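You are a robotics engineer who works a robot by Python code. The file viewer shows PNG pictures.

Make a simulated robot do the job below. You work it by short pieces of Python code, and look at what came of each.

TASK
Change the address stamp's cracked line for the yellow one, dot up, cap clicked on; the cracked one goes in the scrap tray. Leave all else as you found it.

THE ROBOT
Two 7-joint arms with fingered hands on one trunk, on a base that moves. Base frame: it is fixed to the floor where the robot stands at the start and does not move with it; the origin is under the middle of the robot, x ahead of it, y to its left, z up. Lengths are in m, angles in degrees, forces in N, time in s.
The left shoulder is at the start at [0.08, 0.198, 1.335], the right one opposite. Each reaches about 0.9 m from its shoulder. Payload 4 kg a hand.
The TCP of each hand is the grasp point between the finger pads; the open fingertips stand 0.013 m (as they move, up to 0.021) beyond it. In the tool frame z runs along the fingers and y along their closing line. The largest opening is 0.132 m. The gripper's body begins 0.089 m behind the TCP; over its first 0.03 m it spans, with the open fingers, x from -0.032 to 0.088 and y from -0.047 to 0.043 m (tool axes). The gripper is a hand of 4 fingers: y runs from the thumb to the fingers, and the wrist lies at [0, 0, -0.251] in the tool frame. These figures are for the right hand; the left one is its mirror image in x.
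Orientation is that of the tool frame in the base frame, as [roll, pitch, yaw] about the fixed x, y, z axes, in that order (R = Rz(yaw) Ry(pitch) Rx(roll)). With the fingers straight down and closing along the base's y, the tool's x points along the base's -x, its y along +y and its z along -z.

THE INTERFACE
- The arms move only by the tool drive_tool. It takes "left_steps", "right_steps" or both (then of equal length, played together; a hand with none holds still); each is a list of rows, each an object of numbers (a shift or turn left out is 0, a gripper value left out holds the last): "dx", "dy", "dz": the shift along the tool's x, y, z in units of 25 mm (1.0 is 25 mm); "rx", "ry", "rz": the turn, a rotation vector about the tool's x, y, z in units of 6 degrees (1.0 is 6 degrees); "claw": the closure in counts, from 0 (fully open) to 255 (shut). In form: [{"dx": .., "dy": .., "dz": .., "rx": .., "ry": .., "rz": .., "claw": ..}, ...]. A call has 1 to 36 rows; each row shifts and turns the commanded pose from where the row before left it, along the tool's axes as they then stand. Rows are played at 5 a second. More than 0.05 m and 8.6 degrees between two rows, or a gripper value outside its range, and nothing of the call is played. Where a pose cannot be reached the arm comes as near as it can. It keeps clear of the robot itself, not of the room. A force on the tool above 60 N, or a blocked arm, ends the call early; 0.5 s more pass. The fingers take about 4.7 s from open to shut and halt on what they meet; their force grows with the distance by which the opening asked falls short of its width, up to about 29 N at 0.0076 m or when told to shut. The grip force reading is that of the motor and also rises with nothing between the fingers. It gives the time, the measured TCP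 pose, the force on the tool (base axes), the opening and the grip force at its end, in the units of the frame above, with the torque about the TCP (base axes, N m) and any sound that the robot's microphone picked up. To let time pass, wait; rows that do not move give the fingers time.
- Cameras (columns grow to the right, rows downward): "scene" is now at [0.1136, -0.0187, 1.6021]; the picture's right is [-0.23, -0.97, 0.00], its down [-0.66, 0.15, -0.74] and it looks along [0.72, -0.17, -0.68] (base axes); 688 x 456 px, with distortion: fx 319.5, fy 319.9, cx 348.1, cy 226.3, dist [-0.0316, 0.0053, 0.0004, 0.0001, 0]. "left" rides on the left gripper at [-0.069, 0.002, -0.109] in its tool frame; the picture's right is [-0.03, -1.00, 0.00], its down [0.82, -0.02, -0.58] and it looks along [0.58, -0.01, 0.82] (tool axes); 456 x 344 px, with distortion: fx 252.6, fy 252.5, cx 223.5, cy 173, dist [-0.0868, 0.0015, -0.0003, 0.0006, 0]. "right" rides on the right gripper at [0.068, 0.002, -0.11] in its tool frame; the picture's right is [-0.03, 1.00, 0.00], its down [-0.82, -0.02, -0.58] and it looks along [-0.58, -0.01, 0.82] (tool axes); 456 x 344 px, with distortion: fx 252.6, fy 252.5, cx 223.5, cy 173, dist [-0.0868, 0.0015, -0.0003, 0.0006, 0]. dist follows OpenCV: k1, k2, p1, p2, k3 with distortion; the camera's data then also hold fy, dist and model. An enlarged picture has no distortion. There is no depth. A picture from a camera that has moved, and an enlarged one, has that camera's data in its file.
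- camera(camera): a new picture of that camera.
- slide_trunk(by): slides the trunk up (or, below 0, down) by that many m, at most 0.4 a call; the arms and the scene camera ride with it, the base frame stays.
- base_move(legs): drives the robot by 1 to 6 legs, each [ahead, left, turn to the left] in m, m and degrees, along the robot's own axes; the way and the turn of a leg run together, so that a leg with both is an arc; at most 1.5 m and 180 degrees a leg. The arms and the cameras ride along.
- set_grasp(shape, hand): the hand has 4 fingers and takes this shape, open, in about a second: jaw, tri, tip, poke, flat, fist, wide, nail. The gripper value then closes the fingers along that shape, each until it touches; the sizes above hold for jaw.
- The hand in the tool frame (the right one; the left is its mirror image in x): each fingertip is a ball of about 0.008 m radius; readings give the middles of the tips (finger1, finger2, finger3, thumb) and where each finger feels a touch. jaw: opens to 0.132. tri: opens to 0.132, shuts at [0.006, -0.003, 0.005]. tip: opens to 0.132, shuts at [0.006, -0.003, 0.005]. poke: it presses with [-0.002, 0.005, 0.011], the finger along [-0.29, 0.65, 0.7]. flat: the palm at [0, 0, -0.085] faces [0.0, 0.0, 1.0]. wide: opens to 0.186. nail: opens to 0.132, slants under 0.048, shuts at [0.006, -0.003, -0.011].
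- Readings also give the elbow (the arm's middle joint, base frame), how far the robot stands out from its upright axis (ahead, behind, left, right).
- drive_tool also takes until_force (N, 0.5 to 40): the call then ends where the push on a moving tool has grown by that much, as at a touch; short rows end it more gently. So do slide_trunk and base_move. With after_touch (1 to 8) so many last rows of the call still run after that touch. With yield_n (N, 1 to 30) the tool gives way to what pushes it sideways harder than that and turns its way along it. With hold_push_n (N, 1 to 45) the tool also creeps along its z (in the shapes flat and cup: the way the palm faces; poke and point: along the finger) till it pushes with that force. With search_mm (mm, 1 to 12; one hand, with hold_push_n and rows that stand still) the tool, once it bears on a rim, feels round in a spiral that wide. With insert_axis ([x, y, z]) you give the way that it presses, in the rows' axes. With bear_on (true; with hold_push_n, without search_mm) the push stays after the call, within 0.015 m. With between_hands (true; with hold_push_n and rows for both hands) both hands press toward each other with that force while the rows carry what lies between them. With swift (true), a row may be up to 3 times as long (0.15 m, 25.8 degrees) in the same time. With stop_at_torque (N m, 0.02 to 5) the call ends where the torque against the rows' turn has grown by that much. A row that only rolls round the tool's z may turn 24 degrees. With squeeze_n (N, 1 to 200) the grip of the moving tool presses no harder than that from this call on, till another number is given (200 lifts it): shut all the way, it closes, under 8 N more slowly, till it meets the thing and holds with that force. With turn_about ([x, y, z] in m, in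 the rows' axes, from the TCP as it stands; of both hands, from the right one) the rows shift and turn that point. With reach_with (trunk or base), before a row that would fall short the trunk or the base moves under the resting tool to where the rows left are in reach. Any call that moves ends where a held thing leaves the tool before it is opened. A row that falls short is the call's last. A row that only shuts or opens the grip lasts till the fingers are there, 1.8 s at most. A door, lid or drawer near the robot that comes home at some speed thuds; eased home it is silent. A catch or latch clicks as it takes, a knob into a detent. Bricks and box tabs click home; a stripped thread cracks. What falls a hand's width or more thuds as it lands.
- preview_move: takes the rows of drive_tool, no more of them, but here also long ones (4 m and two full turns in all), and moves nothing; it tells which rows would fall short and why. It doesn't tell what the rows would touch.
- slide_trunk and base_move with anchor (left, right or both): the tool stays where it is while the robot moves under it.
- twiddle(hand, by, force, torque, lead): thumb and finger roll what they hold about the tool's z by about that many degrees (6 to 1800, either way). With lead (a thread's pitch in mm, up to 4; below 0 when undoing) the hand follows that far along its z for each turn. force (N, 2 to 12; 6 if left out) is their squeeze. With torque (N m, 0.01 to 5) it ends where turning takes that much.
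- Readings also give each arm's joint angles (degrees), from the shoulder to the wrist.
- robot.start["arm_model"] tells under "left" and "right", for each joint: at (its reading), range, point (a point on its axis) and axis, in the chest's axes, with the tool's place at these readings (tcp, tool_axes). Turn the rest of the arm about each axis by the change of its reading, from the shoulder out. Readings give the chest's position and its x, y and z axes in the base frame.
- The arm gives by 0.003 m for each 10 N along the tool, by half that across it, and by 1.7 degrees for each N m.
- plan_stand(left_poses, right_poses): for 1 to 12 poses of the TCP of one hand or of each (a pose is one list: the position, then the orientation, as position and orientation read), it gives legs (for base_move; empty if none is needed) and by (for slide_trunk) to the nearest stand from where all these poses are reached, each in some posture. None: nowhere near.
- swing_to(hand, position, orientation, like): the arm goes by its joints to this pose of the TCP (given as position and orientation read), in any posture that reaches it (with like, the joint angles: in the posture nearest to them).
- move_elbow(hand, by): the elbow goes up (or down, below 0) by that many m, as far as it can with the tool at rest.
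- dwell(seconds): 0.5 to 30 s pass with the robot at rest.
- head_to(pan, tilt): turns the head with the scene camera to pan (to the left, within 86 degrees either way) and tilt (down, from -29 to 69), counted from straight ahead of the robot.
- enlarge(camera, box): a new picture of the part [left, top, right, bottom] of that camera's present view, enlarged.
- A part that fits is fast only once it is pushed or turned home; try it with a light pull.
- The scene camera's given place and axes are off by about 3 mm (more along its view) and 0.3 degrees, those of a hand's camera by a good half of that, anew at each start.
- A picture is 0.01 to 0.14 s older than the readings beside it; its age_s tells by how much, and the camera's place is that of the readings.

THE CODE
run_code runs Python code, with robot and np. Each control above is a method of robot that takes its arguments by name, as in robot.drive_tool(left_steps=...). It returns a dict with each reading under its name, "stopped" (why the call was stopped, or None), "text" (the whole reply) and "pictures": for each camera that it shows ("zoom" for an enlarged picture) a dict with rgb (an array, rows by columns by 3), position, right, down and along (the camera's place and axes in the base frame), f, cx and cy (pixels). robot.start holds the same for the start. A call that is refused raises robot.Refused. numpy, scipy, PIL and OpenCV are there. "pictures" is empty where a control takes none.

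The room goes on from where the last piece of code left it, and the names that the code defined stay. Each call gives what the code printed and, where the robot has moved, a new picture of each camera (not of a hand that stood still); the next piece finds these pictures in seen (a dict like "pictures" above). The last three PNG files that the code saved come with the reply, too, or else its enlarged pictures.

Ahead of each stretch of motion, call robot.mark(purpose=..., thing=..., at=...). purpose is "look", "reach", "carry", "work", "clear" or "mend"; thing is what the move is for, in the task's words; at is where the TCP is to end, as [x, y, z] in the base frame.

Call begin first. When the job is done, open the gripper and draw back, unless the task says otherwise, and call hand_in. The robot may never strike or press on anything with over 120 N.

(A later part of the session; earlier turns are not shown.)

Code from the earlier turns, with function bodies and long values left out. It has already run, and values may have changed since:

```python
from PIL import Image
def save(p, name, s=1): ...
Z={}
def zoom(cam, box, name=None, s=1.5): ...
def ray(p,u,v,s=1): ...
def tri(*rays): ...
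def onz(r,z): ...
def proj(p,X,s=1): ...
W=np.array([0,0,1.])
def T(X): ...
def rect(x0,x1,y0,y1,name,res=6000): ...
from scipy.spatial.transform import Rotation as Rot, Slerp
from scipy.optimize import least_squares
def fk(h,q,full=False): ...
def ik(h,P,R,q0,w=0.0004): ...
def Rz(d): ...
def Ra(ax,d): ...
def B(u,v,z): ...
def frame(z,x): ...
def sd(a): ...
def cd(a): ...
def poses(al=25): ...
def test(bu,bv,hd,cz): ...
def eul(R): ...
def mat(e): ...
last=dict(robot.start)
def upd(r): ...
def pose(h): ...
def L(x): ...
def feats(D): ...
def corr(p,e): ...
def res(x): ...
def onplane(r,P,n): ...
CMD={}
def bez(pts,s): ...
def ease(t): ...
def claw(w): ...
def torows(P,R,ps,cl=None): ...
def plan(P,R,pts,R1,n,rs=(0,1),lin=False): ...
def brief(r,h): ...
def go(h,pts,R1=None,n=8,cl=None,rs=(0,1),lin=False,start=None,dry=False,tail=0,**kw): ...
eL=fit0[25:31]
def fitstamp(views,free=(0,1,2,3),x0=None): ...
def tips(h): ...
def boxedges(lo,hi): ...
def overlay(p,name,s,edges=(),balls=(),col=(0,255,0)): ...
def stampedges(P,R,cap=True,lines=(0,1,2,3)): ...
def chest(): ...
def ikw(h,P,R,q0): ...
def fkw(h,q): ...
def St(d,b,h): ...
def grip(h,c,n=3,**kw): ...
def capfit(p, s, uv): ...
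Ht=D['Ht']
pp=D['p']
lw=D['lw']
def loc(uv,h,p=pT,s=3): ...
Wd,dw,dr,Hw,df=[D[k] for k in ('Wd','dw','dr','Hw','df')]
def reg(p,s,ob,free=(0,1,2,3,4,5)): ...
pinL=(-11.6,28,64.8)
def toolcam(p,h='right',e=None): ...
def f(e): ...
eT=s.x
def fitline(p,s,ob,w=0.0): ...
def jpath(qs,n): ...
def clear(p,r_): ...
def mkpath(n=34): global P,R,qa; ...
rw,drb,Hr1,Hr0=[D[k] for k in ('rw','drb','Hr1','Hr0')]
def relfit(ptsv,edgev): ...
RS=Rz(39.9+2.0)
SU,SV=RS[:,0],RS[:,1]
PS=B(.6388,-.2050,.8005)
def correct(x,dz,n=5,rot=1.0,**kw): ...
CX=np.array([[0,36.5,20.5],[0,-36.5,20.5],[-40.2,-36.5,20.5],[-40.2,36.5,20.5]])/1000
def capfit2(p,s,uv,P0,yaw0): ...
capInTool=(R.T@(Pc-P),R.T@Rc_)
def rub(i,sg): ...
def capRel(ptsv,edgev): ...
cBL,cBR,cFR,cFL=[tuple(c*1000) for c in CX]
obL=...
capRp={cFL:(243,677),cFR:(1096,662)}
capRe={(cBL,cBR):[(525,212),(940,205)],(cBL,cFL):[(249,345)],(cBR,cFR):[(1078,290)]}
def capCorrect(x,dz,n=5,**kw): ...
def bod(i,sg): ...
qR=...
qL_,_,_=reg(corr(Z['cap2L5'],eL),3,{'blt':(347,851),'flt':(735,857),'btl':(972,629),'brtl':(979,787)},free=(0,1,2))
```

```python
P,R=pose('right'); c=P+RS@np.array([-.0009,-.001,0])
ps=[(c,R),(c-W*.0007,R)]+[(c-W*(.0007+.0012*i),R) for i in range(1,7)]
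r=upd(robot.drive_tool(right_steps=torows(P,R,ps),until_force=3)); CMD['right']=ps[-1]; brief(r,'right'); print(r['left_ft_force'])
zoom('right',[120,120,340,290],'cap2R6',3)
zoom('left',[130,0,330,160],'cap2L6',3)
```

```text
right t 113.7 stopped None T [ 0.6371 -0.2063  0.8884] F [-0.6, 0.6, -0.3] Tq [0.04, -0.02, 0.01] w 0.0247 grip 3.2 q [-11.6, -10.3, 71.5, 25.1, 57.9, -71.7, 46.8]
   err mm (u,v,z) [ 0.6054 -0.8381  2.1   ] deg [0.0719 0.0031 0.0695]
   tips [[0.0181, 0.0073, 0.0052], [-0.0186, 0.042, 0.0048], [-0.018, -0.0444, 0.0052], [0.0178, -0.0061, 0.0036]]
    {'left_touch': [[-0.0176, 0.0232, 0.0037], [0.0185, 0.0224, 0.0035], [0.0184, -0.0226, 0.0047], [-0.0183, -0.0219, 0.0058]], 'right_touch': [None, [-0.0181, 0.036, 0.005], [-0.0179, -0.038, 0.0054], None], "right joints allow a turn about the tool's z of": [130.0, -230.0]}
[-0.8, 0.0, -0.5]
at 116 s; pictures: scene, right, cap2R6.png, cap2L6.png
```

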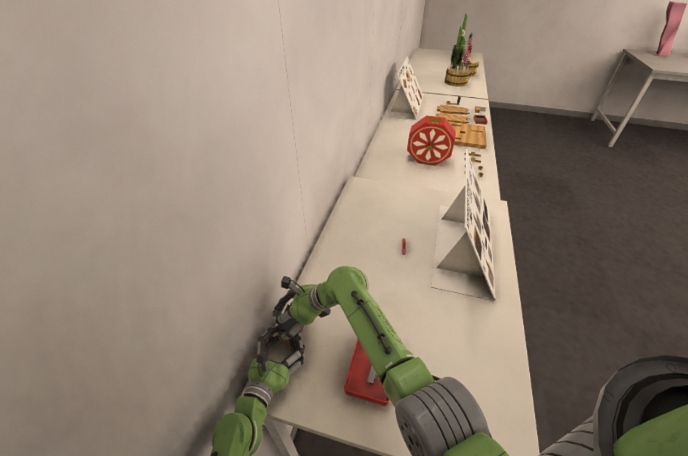

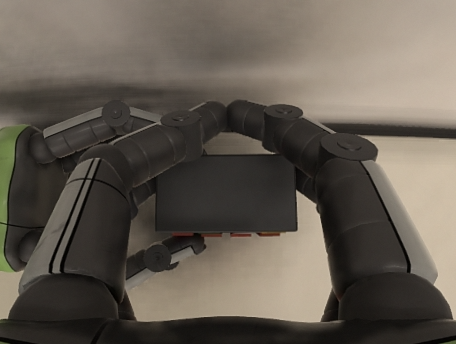

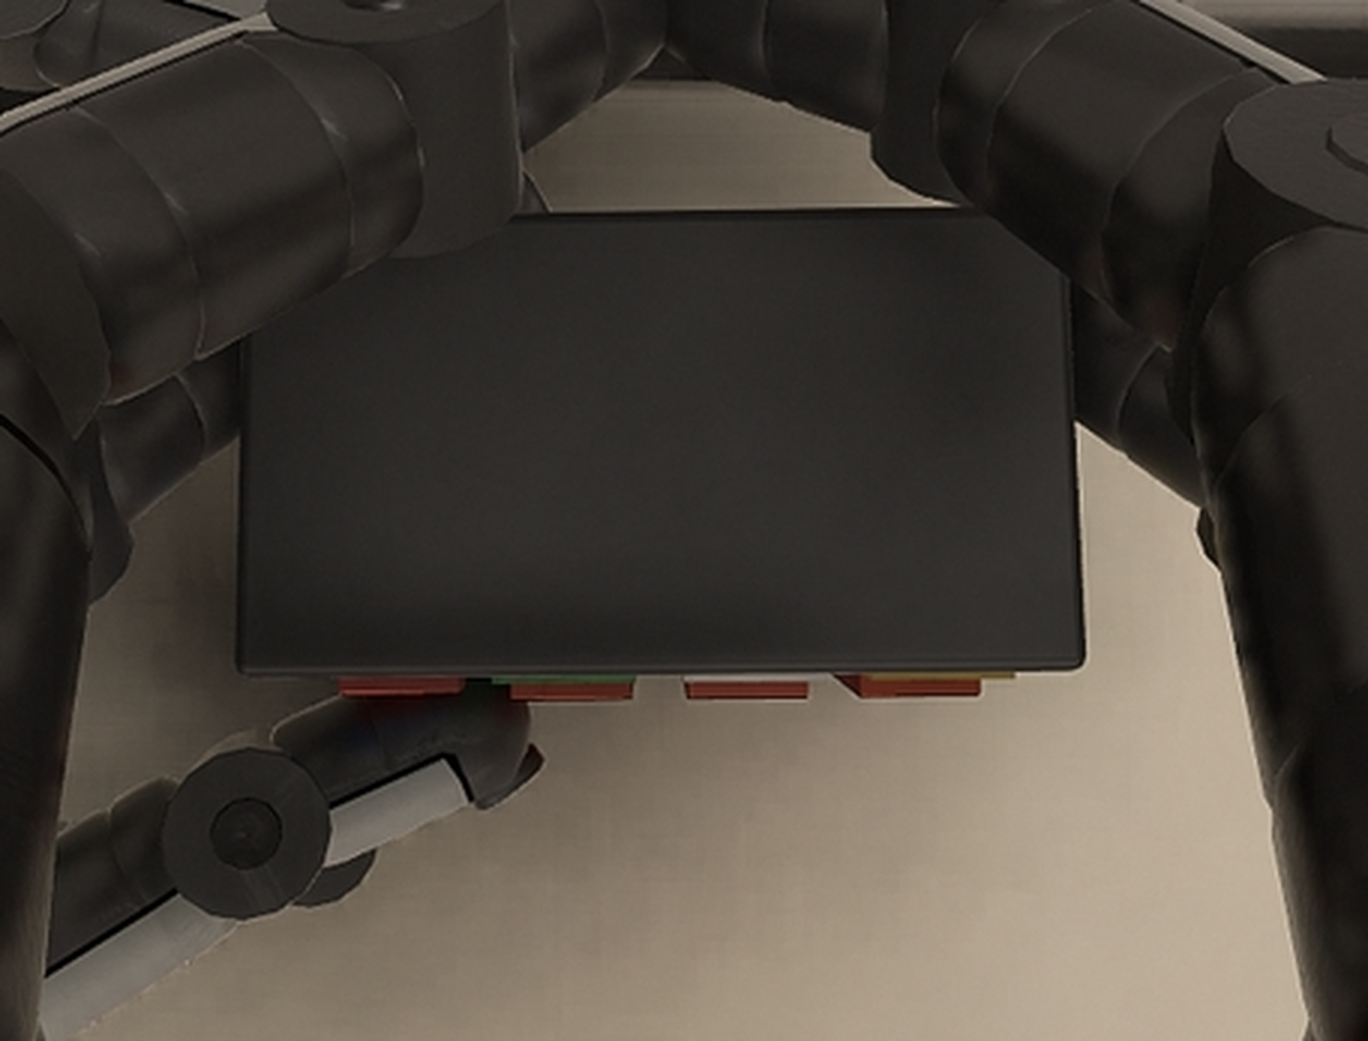

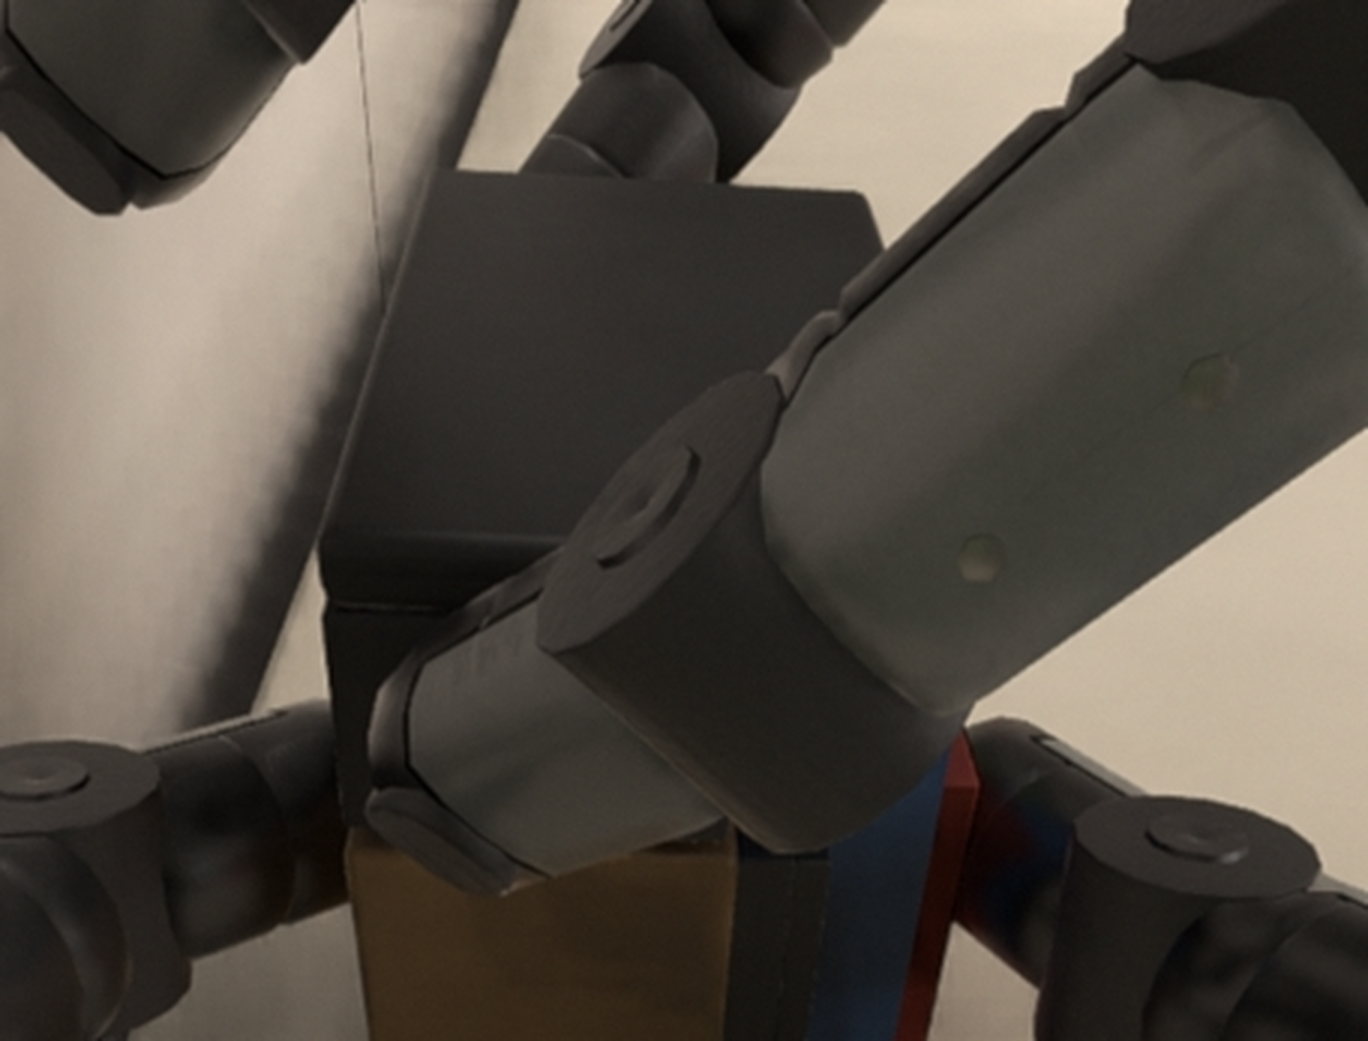

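```python
P,R=pose('right'); tgt=P-W*.005+SV*.0006+SU*.0003
robot.mark(purpose='work',thing='cap',at=L(tgt))
r=go('right',[tgt],None,5,lin=True,until_force=14); print(r['left_ft_force'])
zoom('right',[120,120,340,290],'cap2R7',3)
zoom('left',[130,0,330,160],'cap2L7',3)
```

```text
right t 118.6 stopped None T [ 0.6376 -0.2066  0.8854] F [-0.9, 0.1, 4.3] Tq [-0.01, 0.06, 0.0] w 0.0243 grip 2.9 q [-11.7, -9.8, 70.7, 24.9, 57.8, -71.1, 46.3]
   err mm (u,v,z) [ 0.1688 -0.8541  2.    ] deg [-0.0719 -0.0031 -0.0695]
   tips [[0.0181, 0.0073, 0.0052], [-0.0186, 0.042, 0.0048], [-0.018, -0.0444, 0.0052], [0.0178, -0.0061, 0.0036]]
    {'left_touch': [[-0.0184, 0.0234, 0.0042], [0.0178, 0.0229, 0.0047], [0.018, -0.0215, 0.0042], [-0.0183, -0.0222, 0.0052]], 'right_touch': [None, [-0.0172, 0.0353, 0.0049], [-0.0178, -0.0381, 0.0048], None], "right joints allow a turn about the tool's z of": [130.0, -230.0]}
[1.0, -0.1, 0.4]
at 121 s; pictures: scene, right, cap2R7.png, cap2L7.png
```

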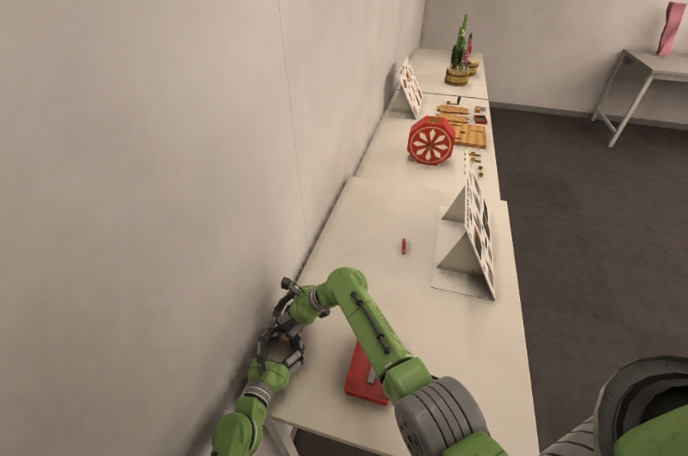

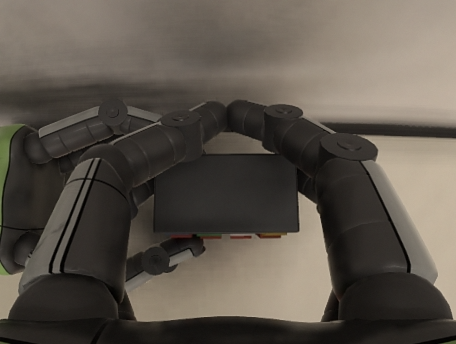

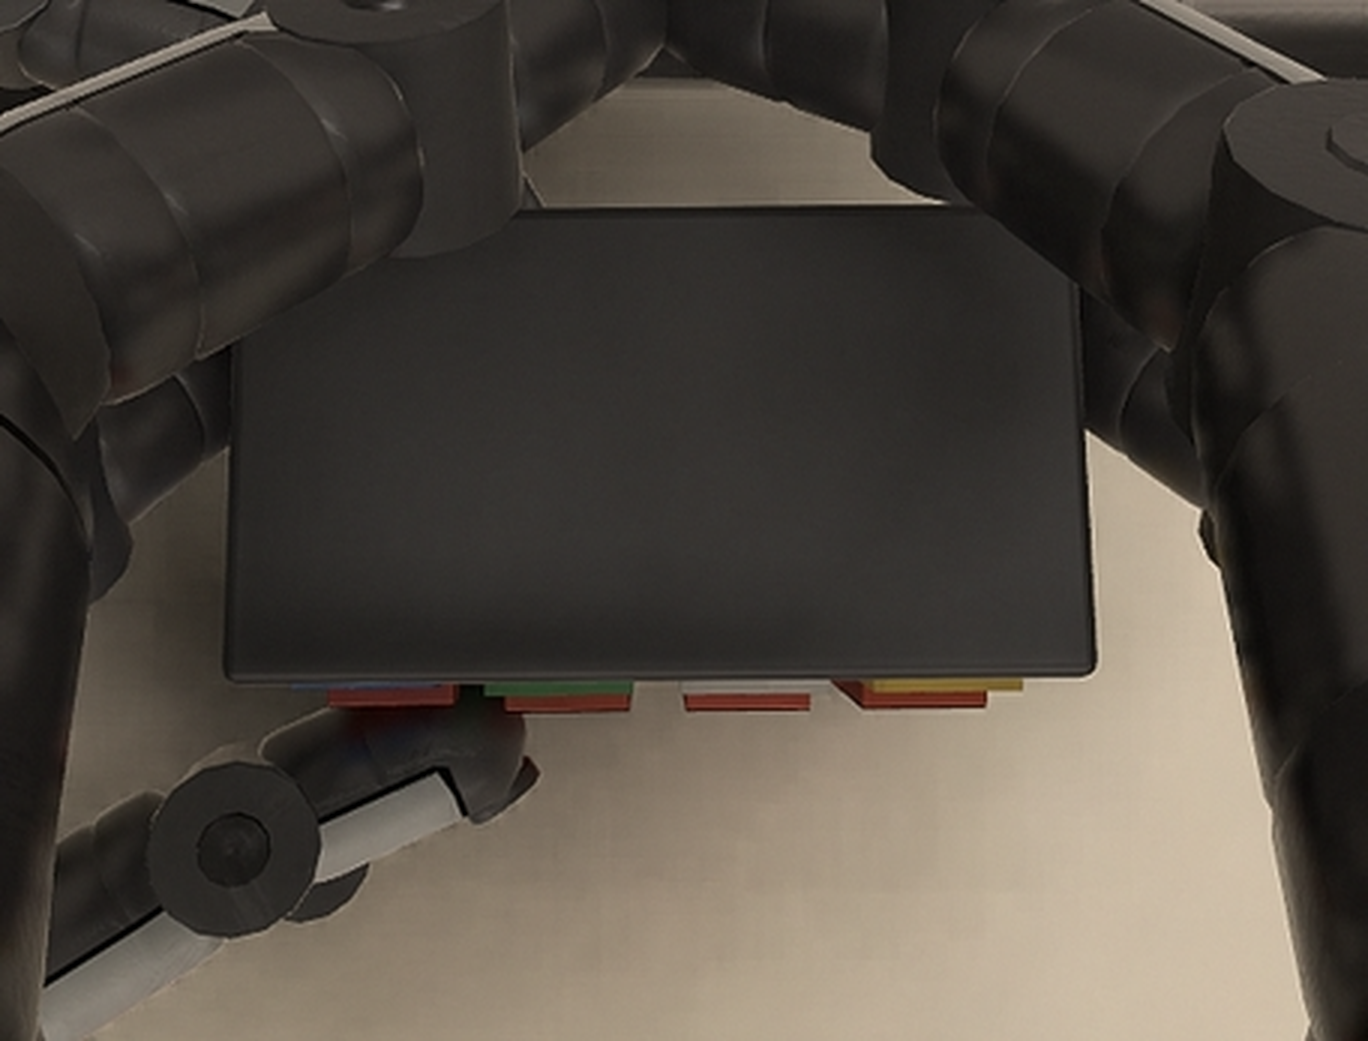

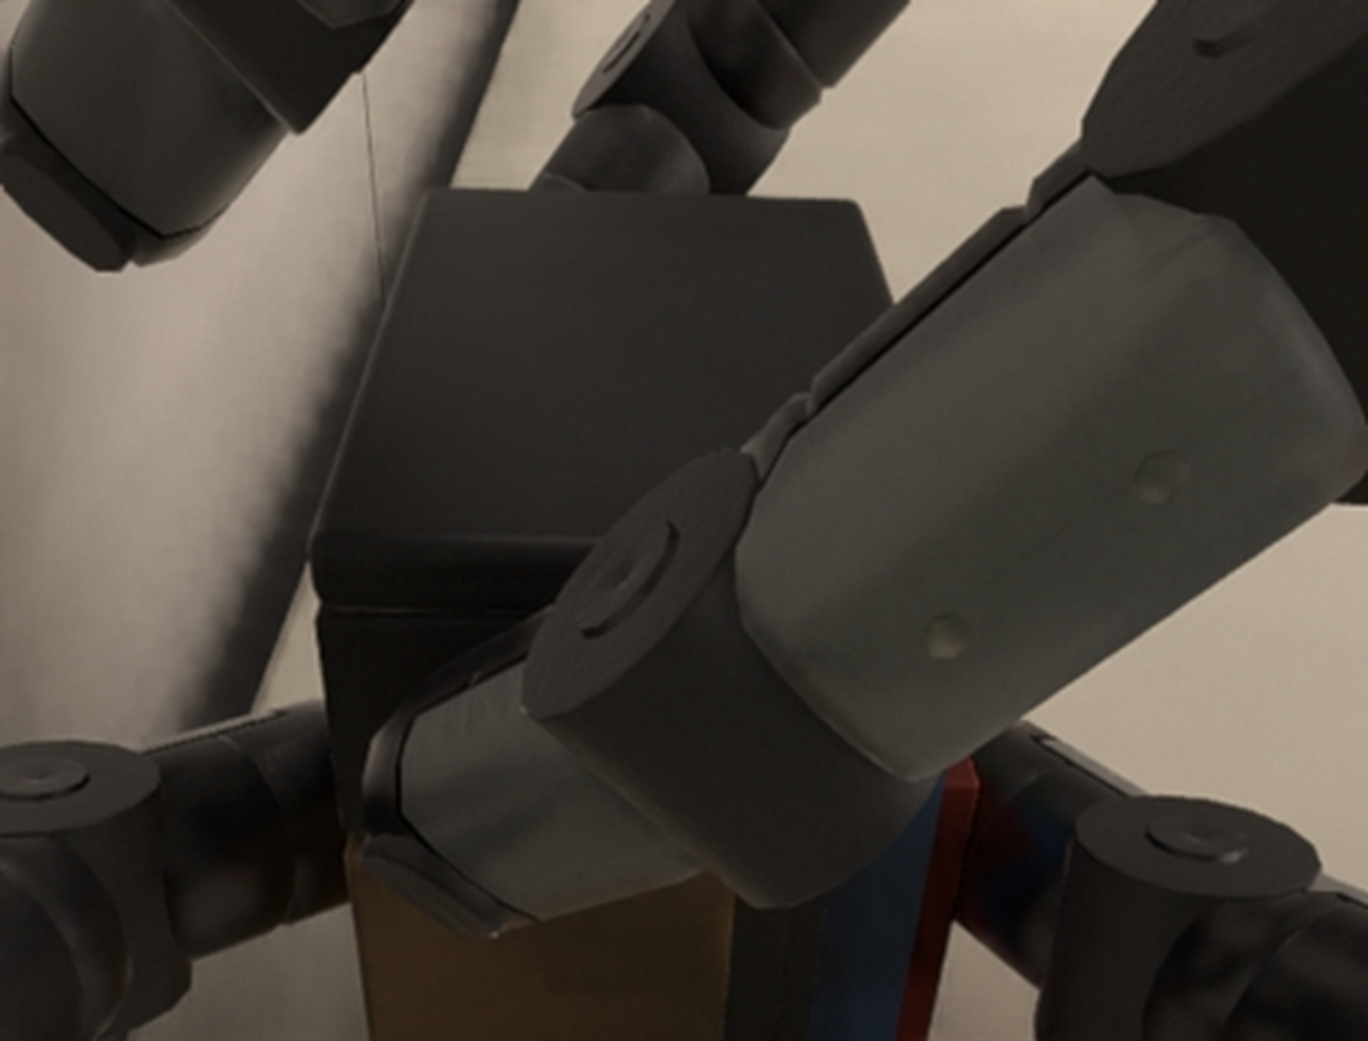

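```python
P,R=pose('right'); tgt=P+W*.025+SV*.001
robot.mark(purpose='reach',thing='cap',at=L(tgt))
r=grip('right',claw(.082),n=1)
r=go('right',[tgt],None,9,cl=[None]*4+[claw(.043)]*8,tail=3)
print([1000*RS.T@(t-PS) for t in tips('right')])
zoom('right',[120,120,340,290],'cap2R8',3)
zoom('left',[130,0,330,160],'cap2L8',3)
```

```text
right t 123.3 stopped None T [ 0.6376 -0.2057  0.8817] F [0.6, -0.9, -1.0] Tq [0.03, -0.01, -0.03] w 0.0811 grip 0.1 q [-11.8, -9.9, 70.5, 25.0, 57.8, -70.9, 46.1]
   err mm (u,v,z) [ 0.2343  0.0036 -1.7   ] deg [-0.0719 -0.0031 -0.0695]
   tips [[0.0183, 0.0504, 0.0048], [-0.0173, 0.0492, 0.0051], [-0.0172, -0.0483, 0.0052], [0.0186, -0.0499, 0.0052]]
    {'left_mean force': [-0.15, -0.04, -0.05], 'left_touch': [[-0.018, 0.0228, 0.0048], [0.0173, 0.0235, 0.0043], [0.0185, -0.022, 0.0036], [-0.0181, -0.0231, 0.0054]], 'right_mean force': [0.01, 0.56, 1.48], "right joints allow a turn about the tool's z of": [130.0, -230.0], 'heard': 'snap'}
right t 125.9 stopped None T [ 0.6367 -0.2058  0.9115] F [0.3, -1.1, 0.3] Tq [-0.01, 0.0, -0.03] w 0.0436 grip 0.1 q [-11.6, -12.0, 75.3, 26.0, 57.9, -74.6, 49.8]
   err mm (u,v,z) [-0.809  -0.2938  1.1   ] deg [-0. -0.  0.]
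   tips [[0.0182, 0.0294, 0.0051], [-0.0176, 0.0303, 0.0051], [-0.0183, -0.03, 0.0045], [0.0184, -0.0291, 0.0047]]
    {'left_mean force': [-0.13, 0.11, 0.08], 'left_touch': [[-0.0183, 0.0223, 0.0039], [0.0179, 0.0223, 0.0038], [0.0184, -0.0216, 0.0044], [-0.018, -0.0227, 0.0059]], 'right_mean force': [0.06, 0.08, 0.16], "right joints allow a turn about the tool's z of": [130.0, -230.0]}
[array([ 14.4867, -30.0957, 120.2698]), array([-11.2656, -31.2204,  95.4101]), array([-12.1272,  29.0769,  94.7497]), array([ 14.4096,  28.4058, 120.1089])]
at 126 s; pictures: scene, right, cap2R8.png, cap2L8.png
```

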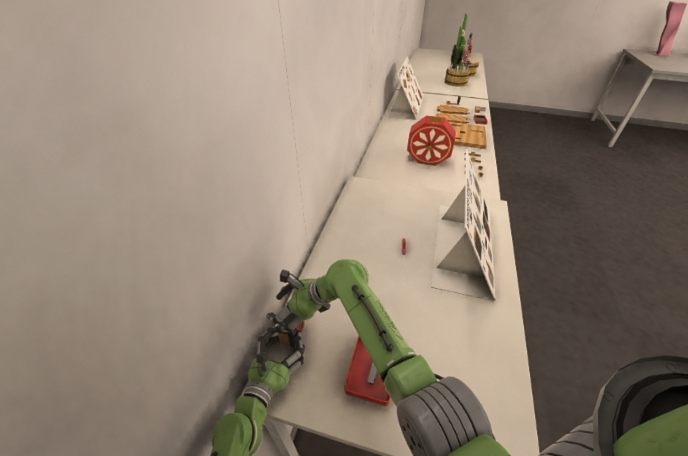

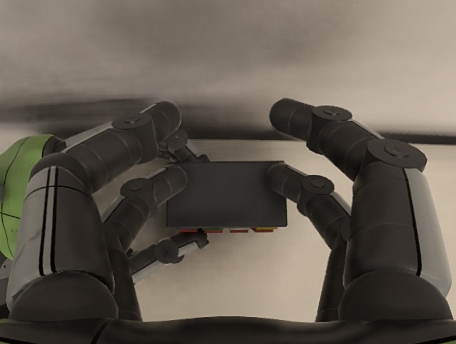

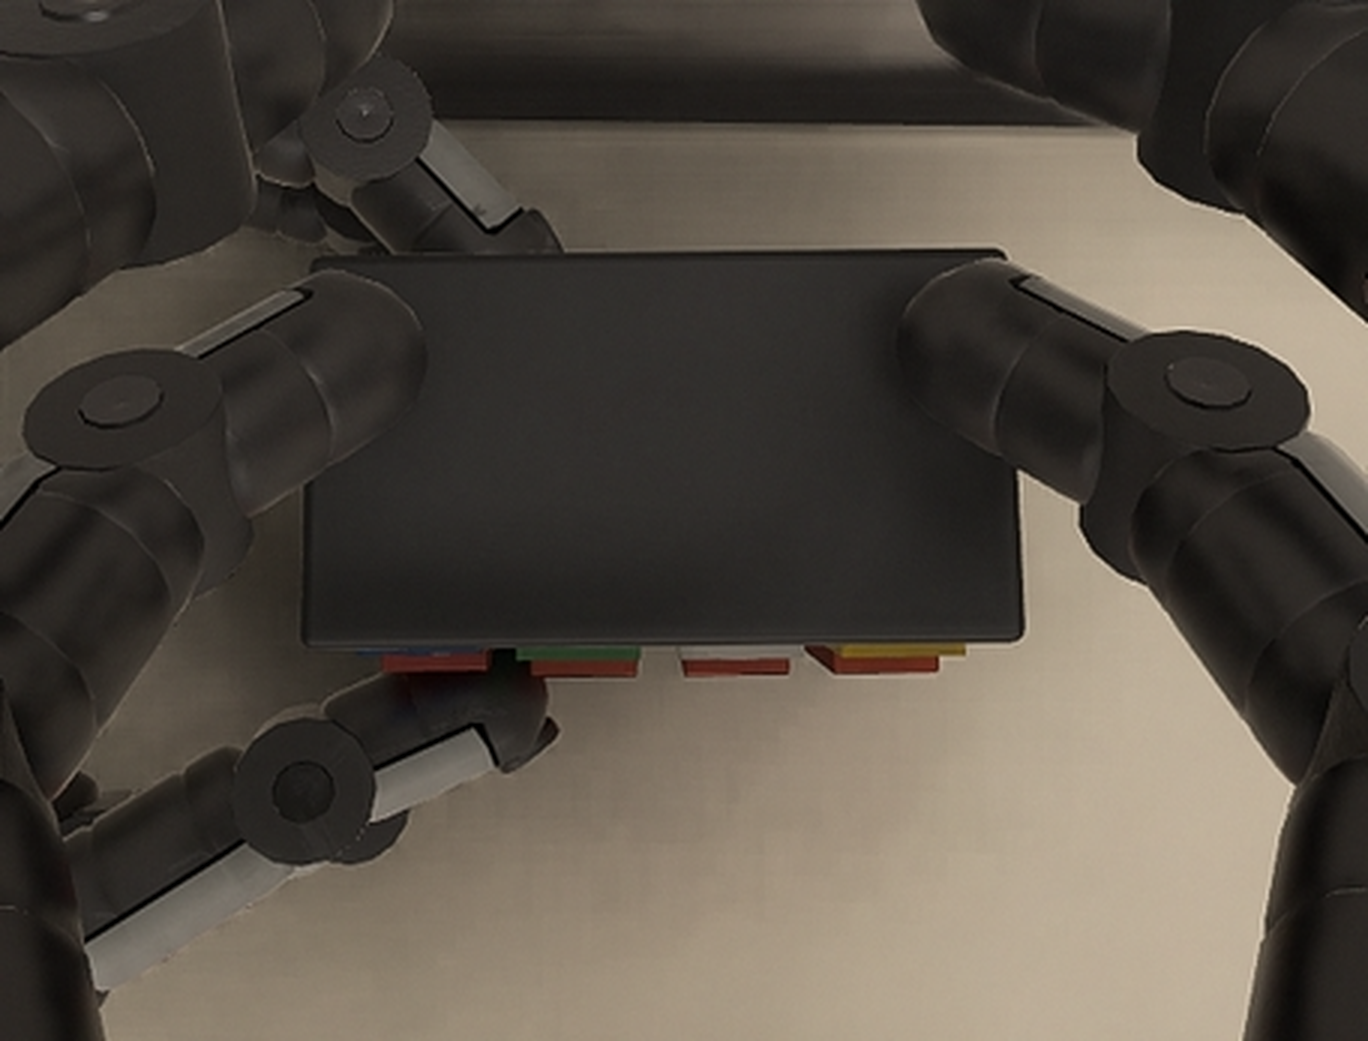

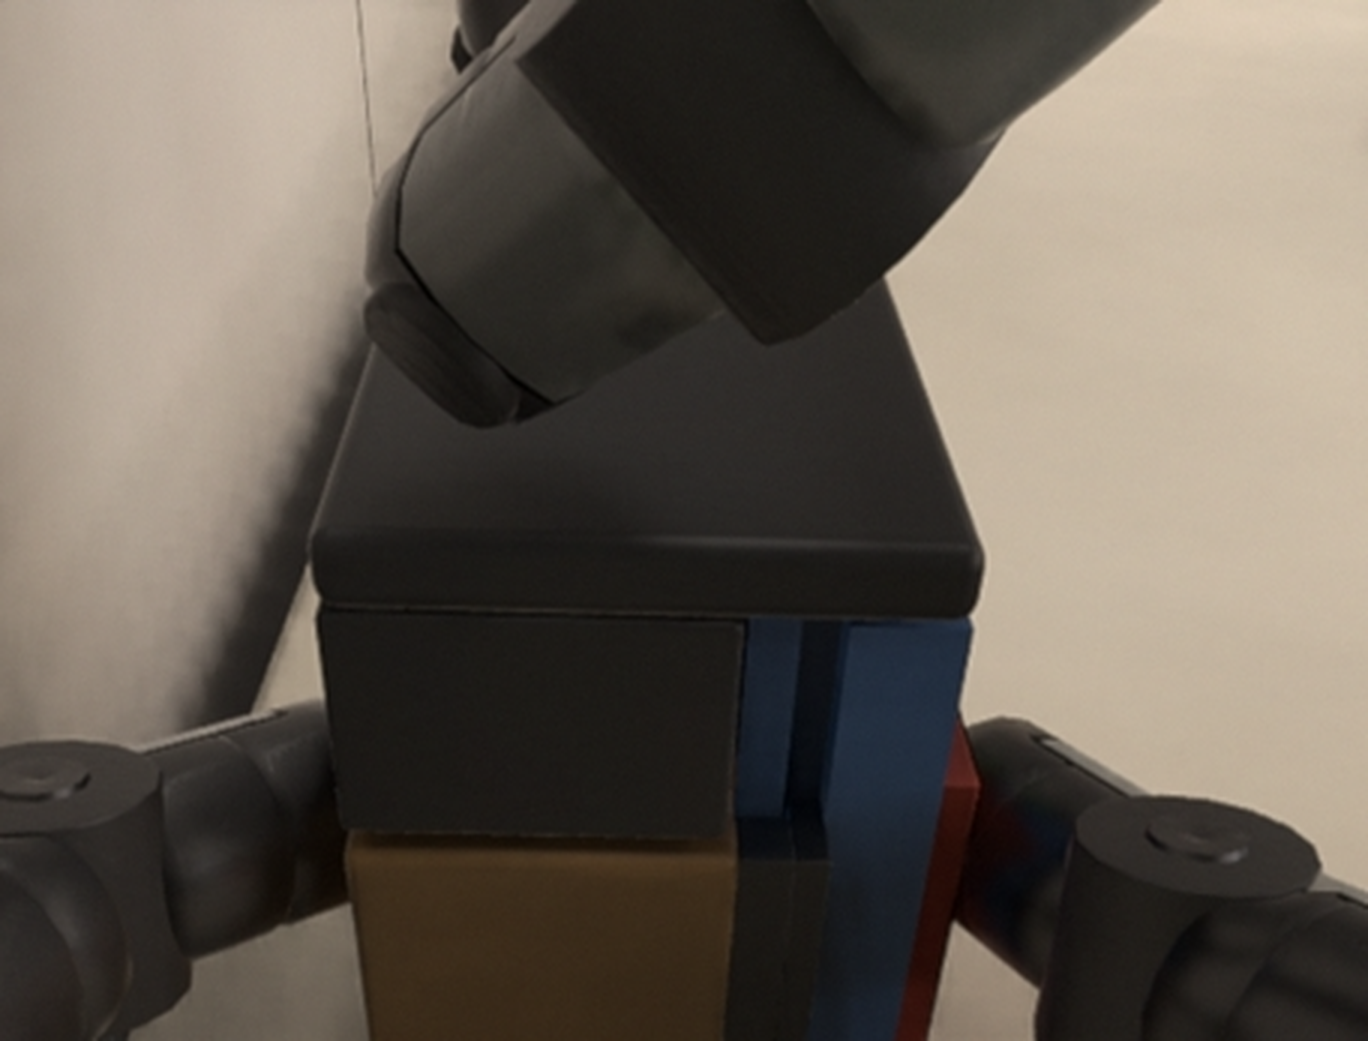

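```python
P,R=pose('right'); tgt=P-W*.018-SU*.001
robot.mark(purpose='work',thing='cap',at=L(P-W*.01))
r=go('right',[tgt],None,11,lin=True,until_force=20); print(r['left_ft_force'])
print([1000*RS.T@(t-PS) for t in tips('right')])
zoom('right',[120,120,340,290],'cap2R9',3)
zoom('left',[130,0,330,160],'cap2L9',3)
```

```text
right t 128.3 stopped None T [ 0.6365 -0.2074  0.9078] F [-4.0, 1.9, 19.5] Tq [0.23, 0.43, 0.02] w 0.0443 grip 0.0 q [-11.3, -10.7, 73.6, 25.3, 58.8, -74.0, 48.7]
   err mm (u,v,z) [ 0.7792 -1.4756 14.3   ] deg [ 0.3775 -0.4855 -0.1511]
   tips [[0.0182, 0.0294, 0.0051], [-0.0181, 0.0283, 0.0055], [-0.018, -0.0312, 0.0057], [0.0184, -0.0291, 0.0047]]
    {'left_touch': [[-0.018, 0.0233, 0.004], [0.0185, 0.0233, 0.0033], [0.018, -0.0223, 0.004], [-0.018, -0.0218, 0.0055]], 'right_touch': [None, [-0.0222, 0.0286, 0.0143], [-0.0232, -0.0315, 0.0137], None], "right joints allow a turn about the tool's z of": [130.0, -230.0]}
[3.9, -1.5, 0.7]
[array([ 14.056 , -31.6993, 116.5288]), array([-11.5506, -30.6014,  90.7964]), array([-11.1207,  28.8967,  90.5016]), array([ 14.133 ,  26.802 , 116.7358])]
at 128 s; pictures: scene, right, cap2R9.png, cap2L9.png
```

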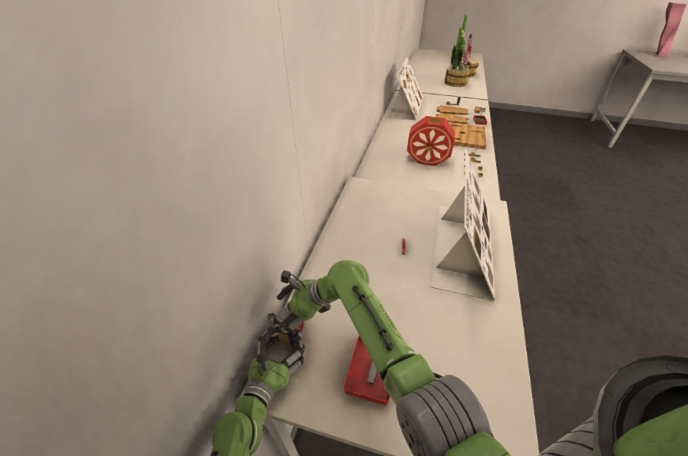

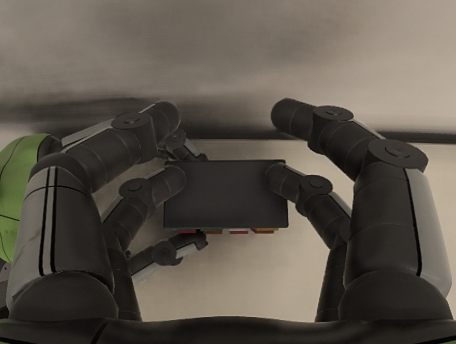

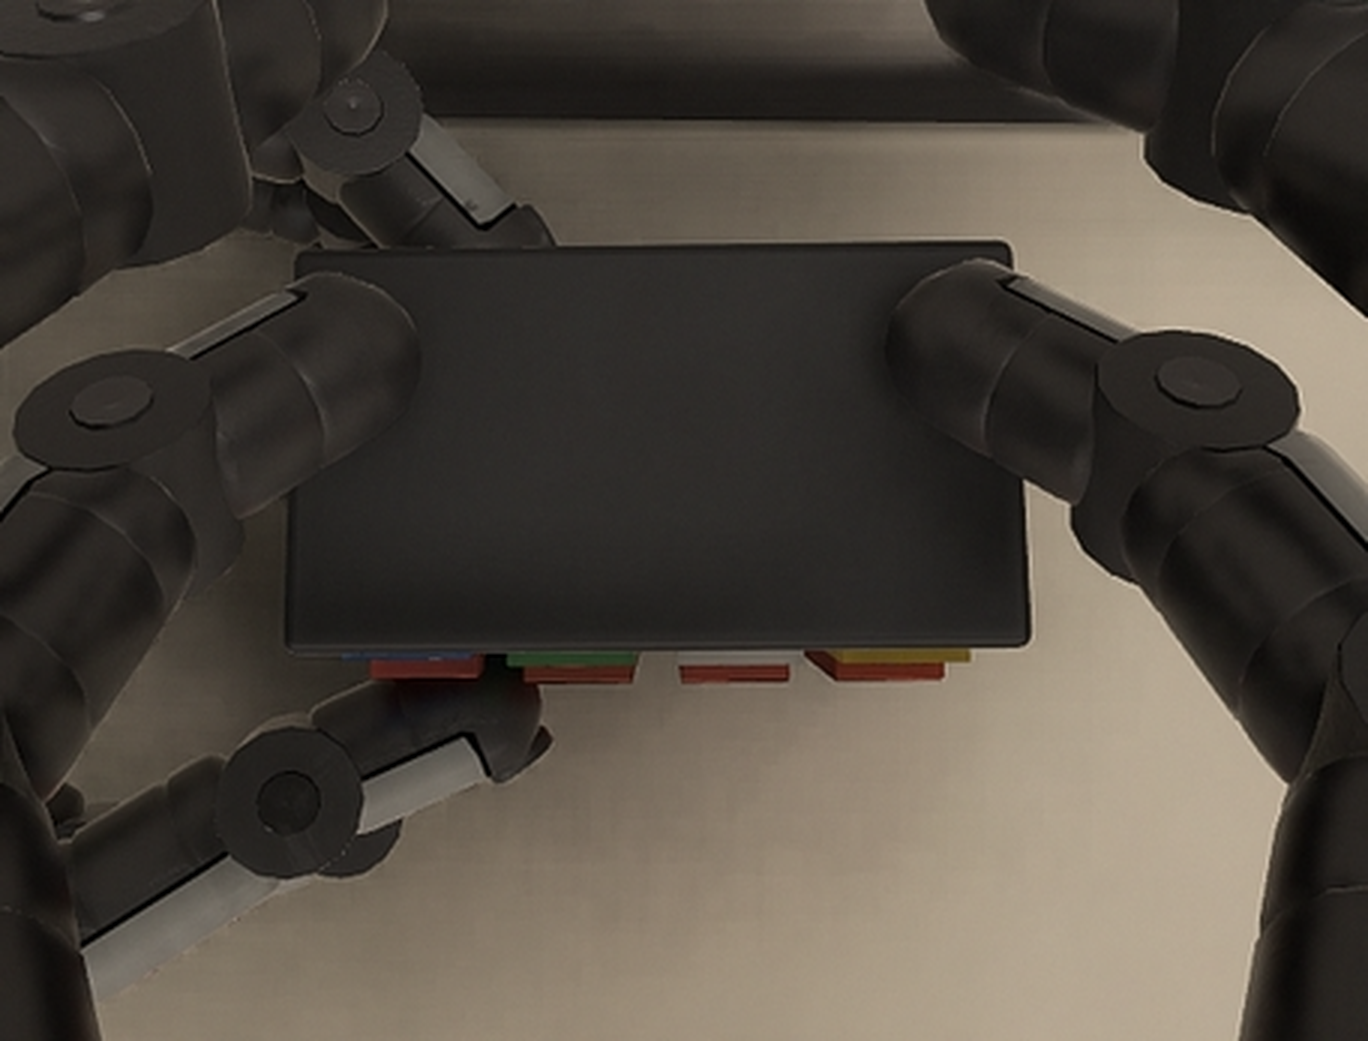

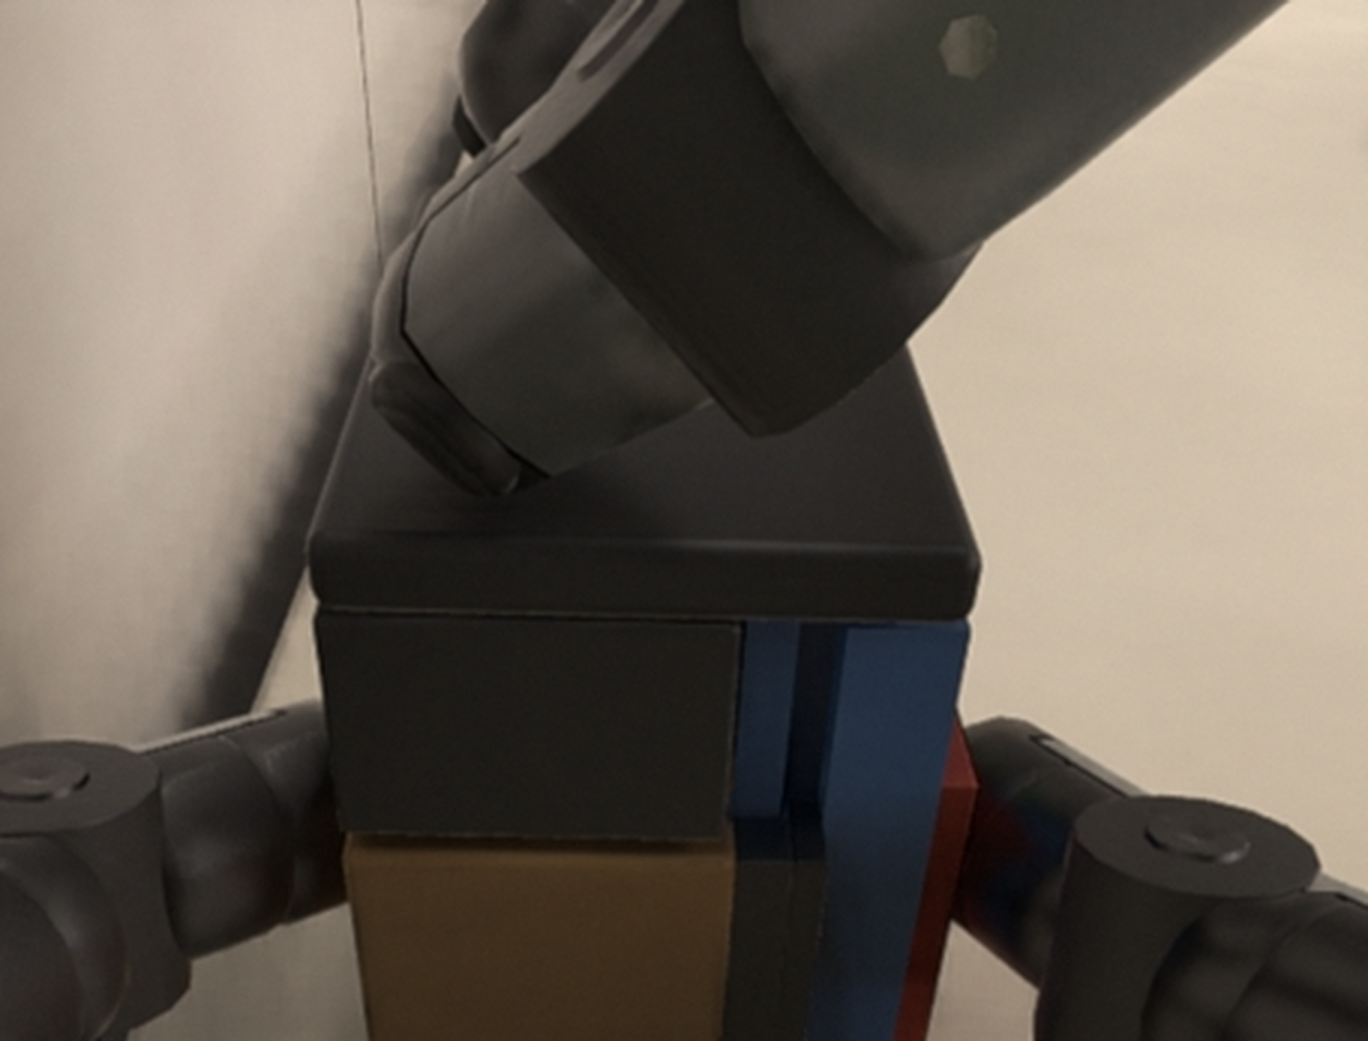

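```python
zoom('left',[130,20,330,225],'nowL4',3)
a=Z['stampL4']['rgb'];b=Z['nowL4']['rgb']
def crop(im): return np.array(Image.fromarray((255*(im[5:215,115:320]/255.)**.6).astype(np.uint8)).resize((820,840),Image.LANCZOS))
Image.fromarray(np.hstack([crop(a),crop(b)])).save('cmp.png')
zoom('left',[165,85,285,150],'seam',3)
```

```text
at 128 s; pictures: nowL4.png, cmp.png, seam.png
```

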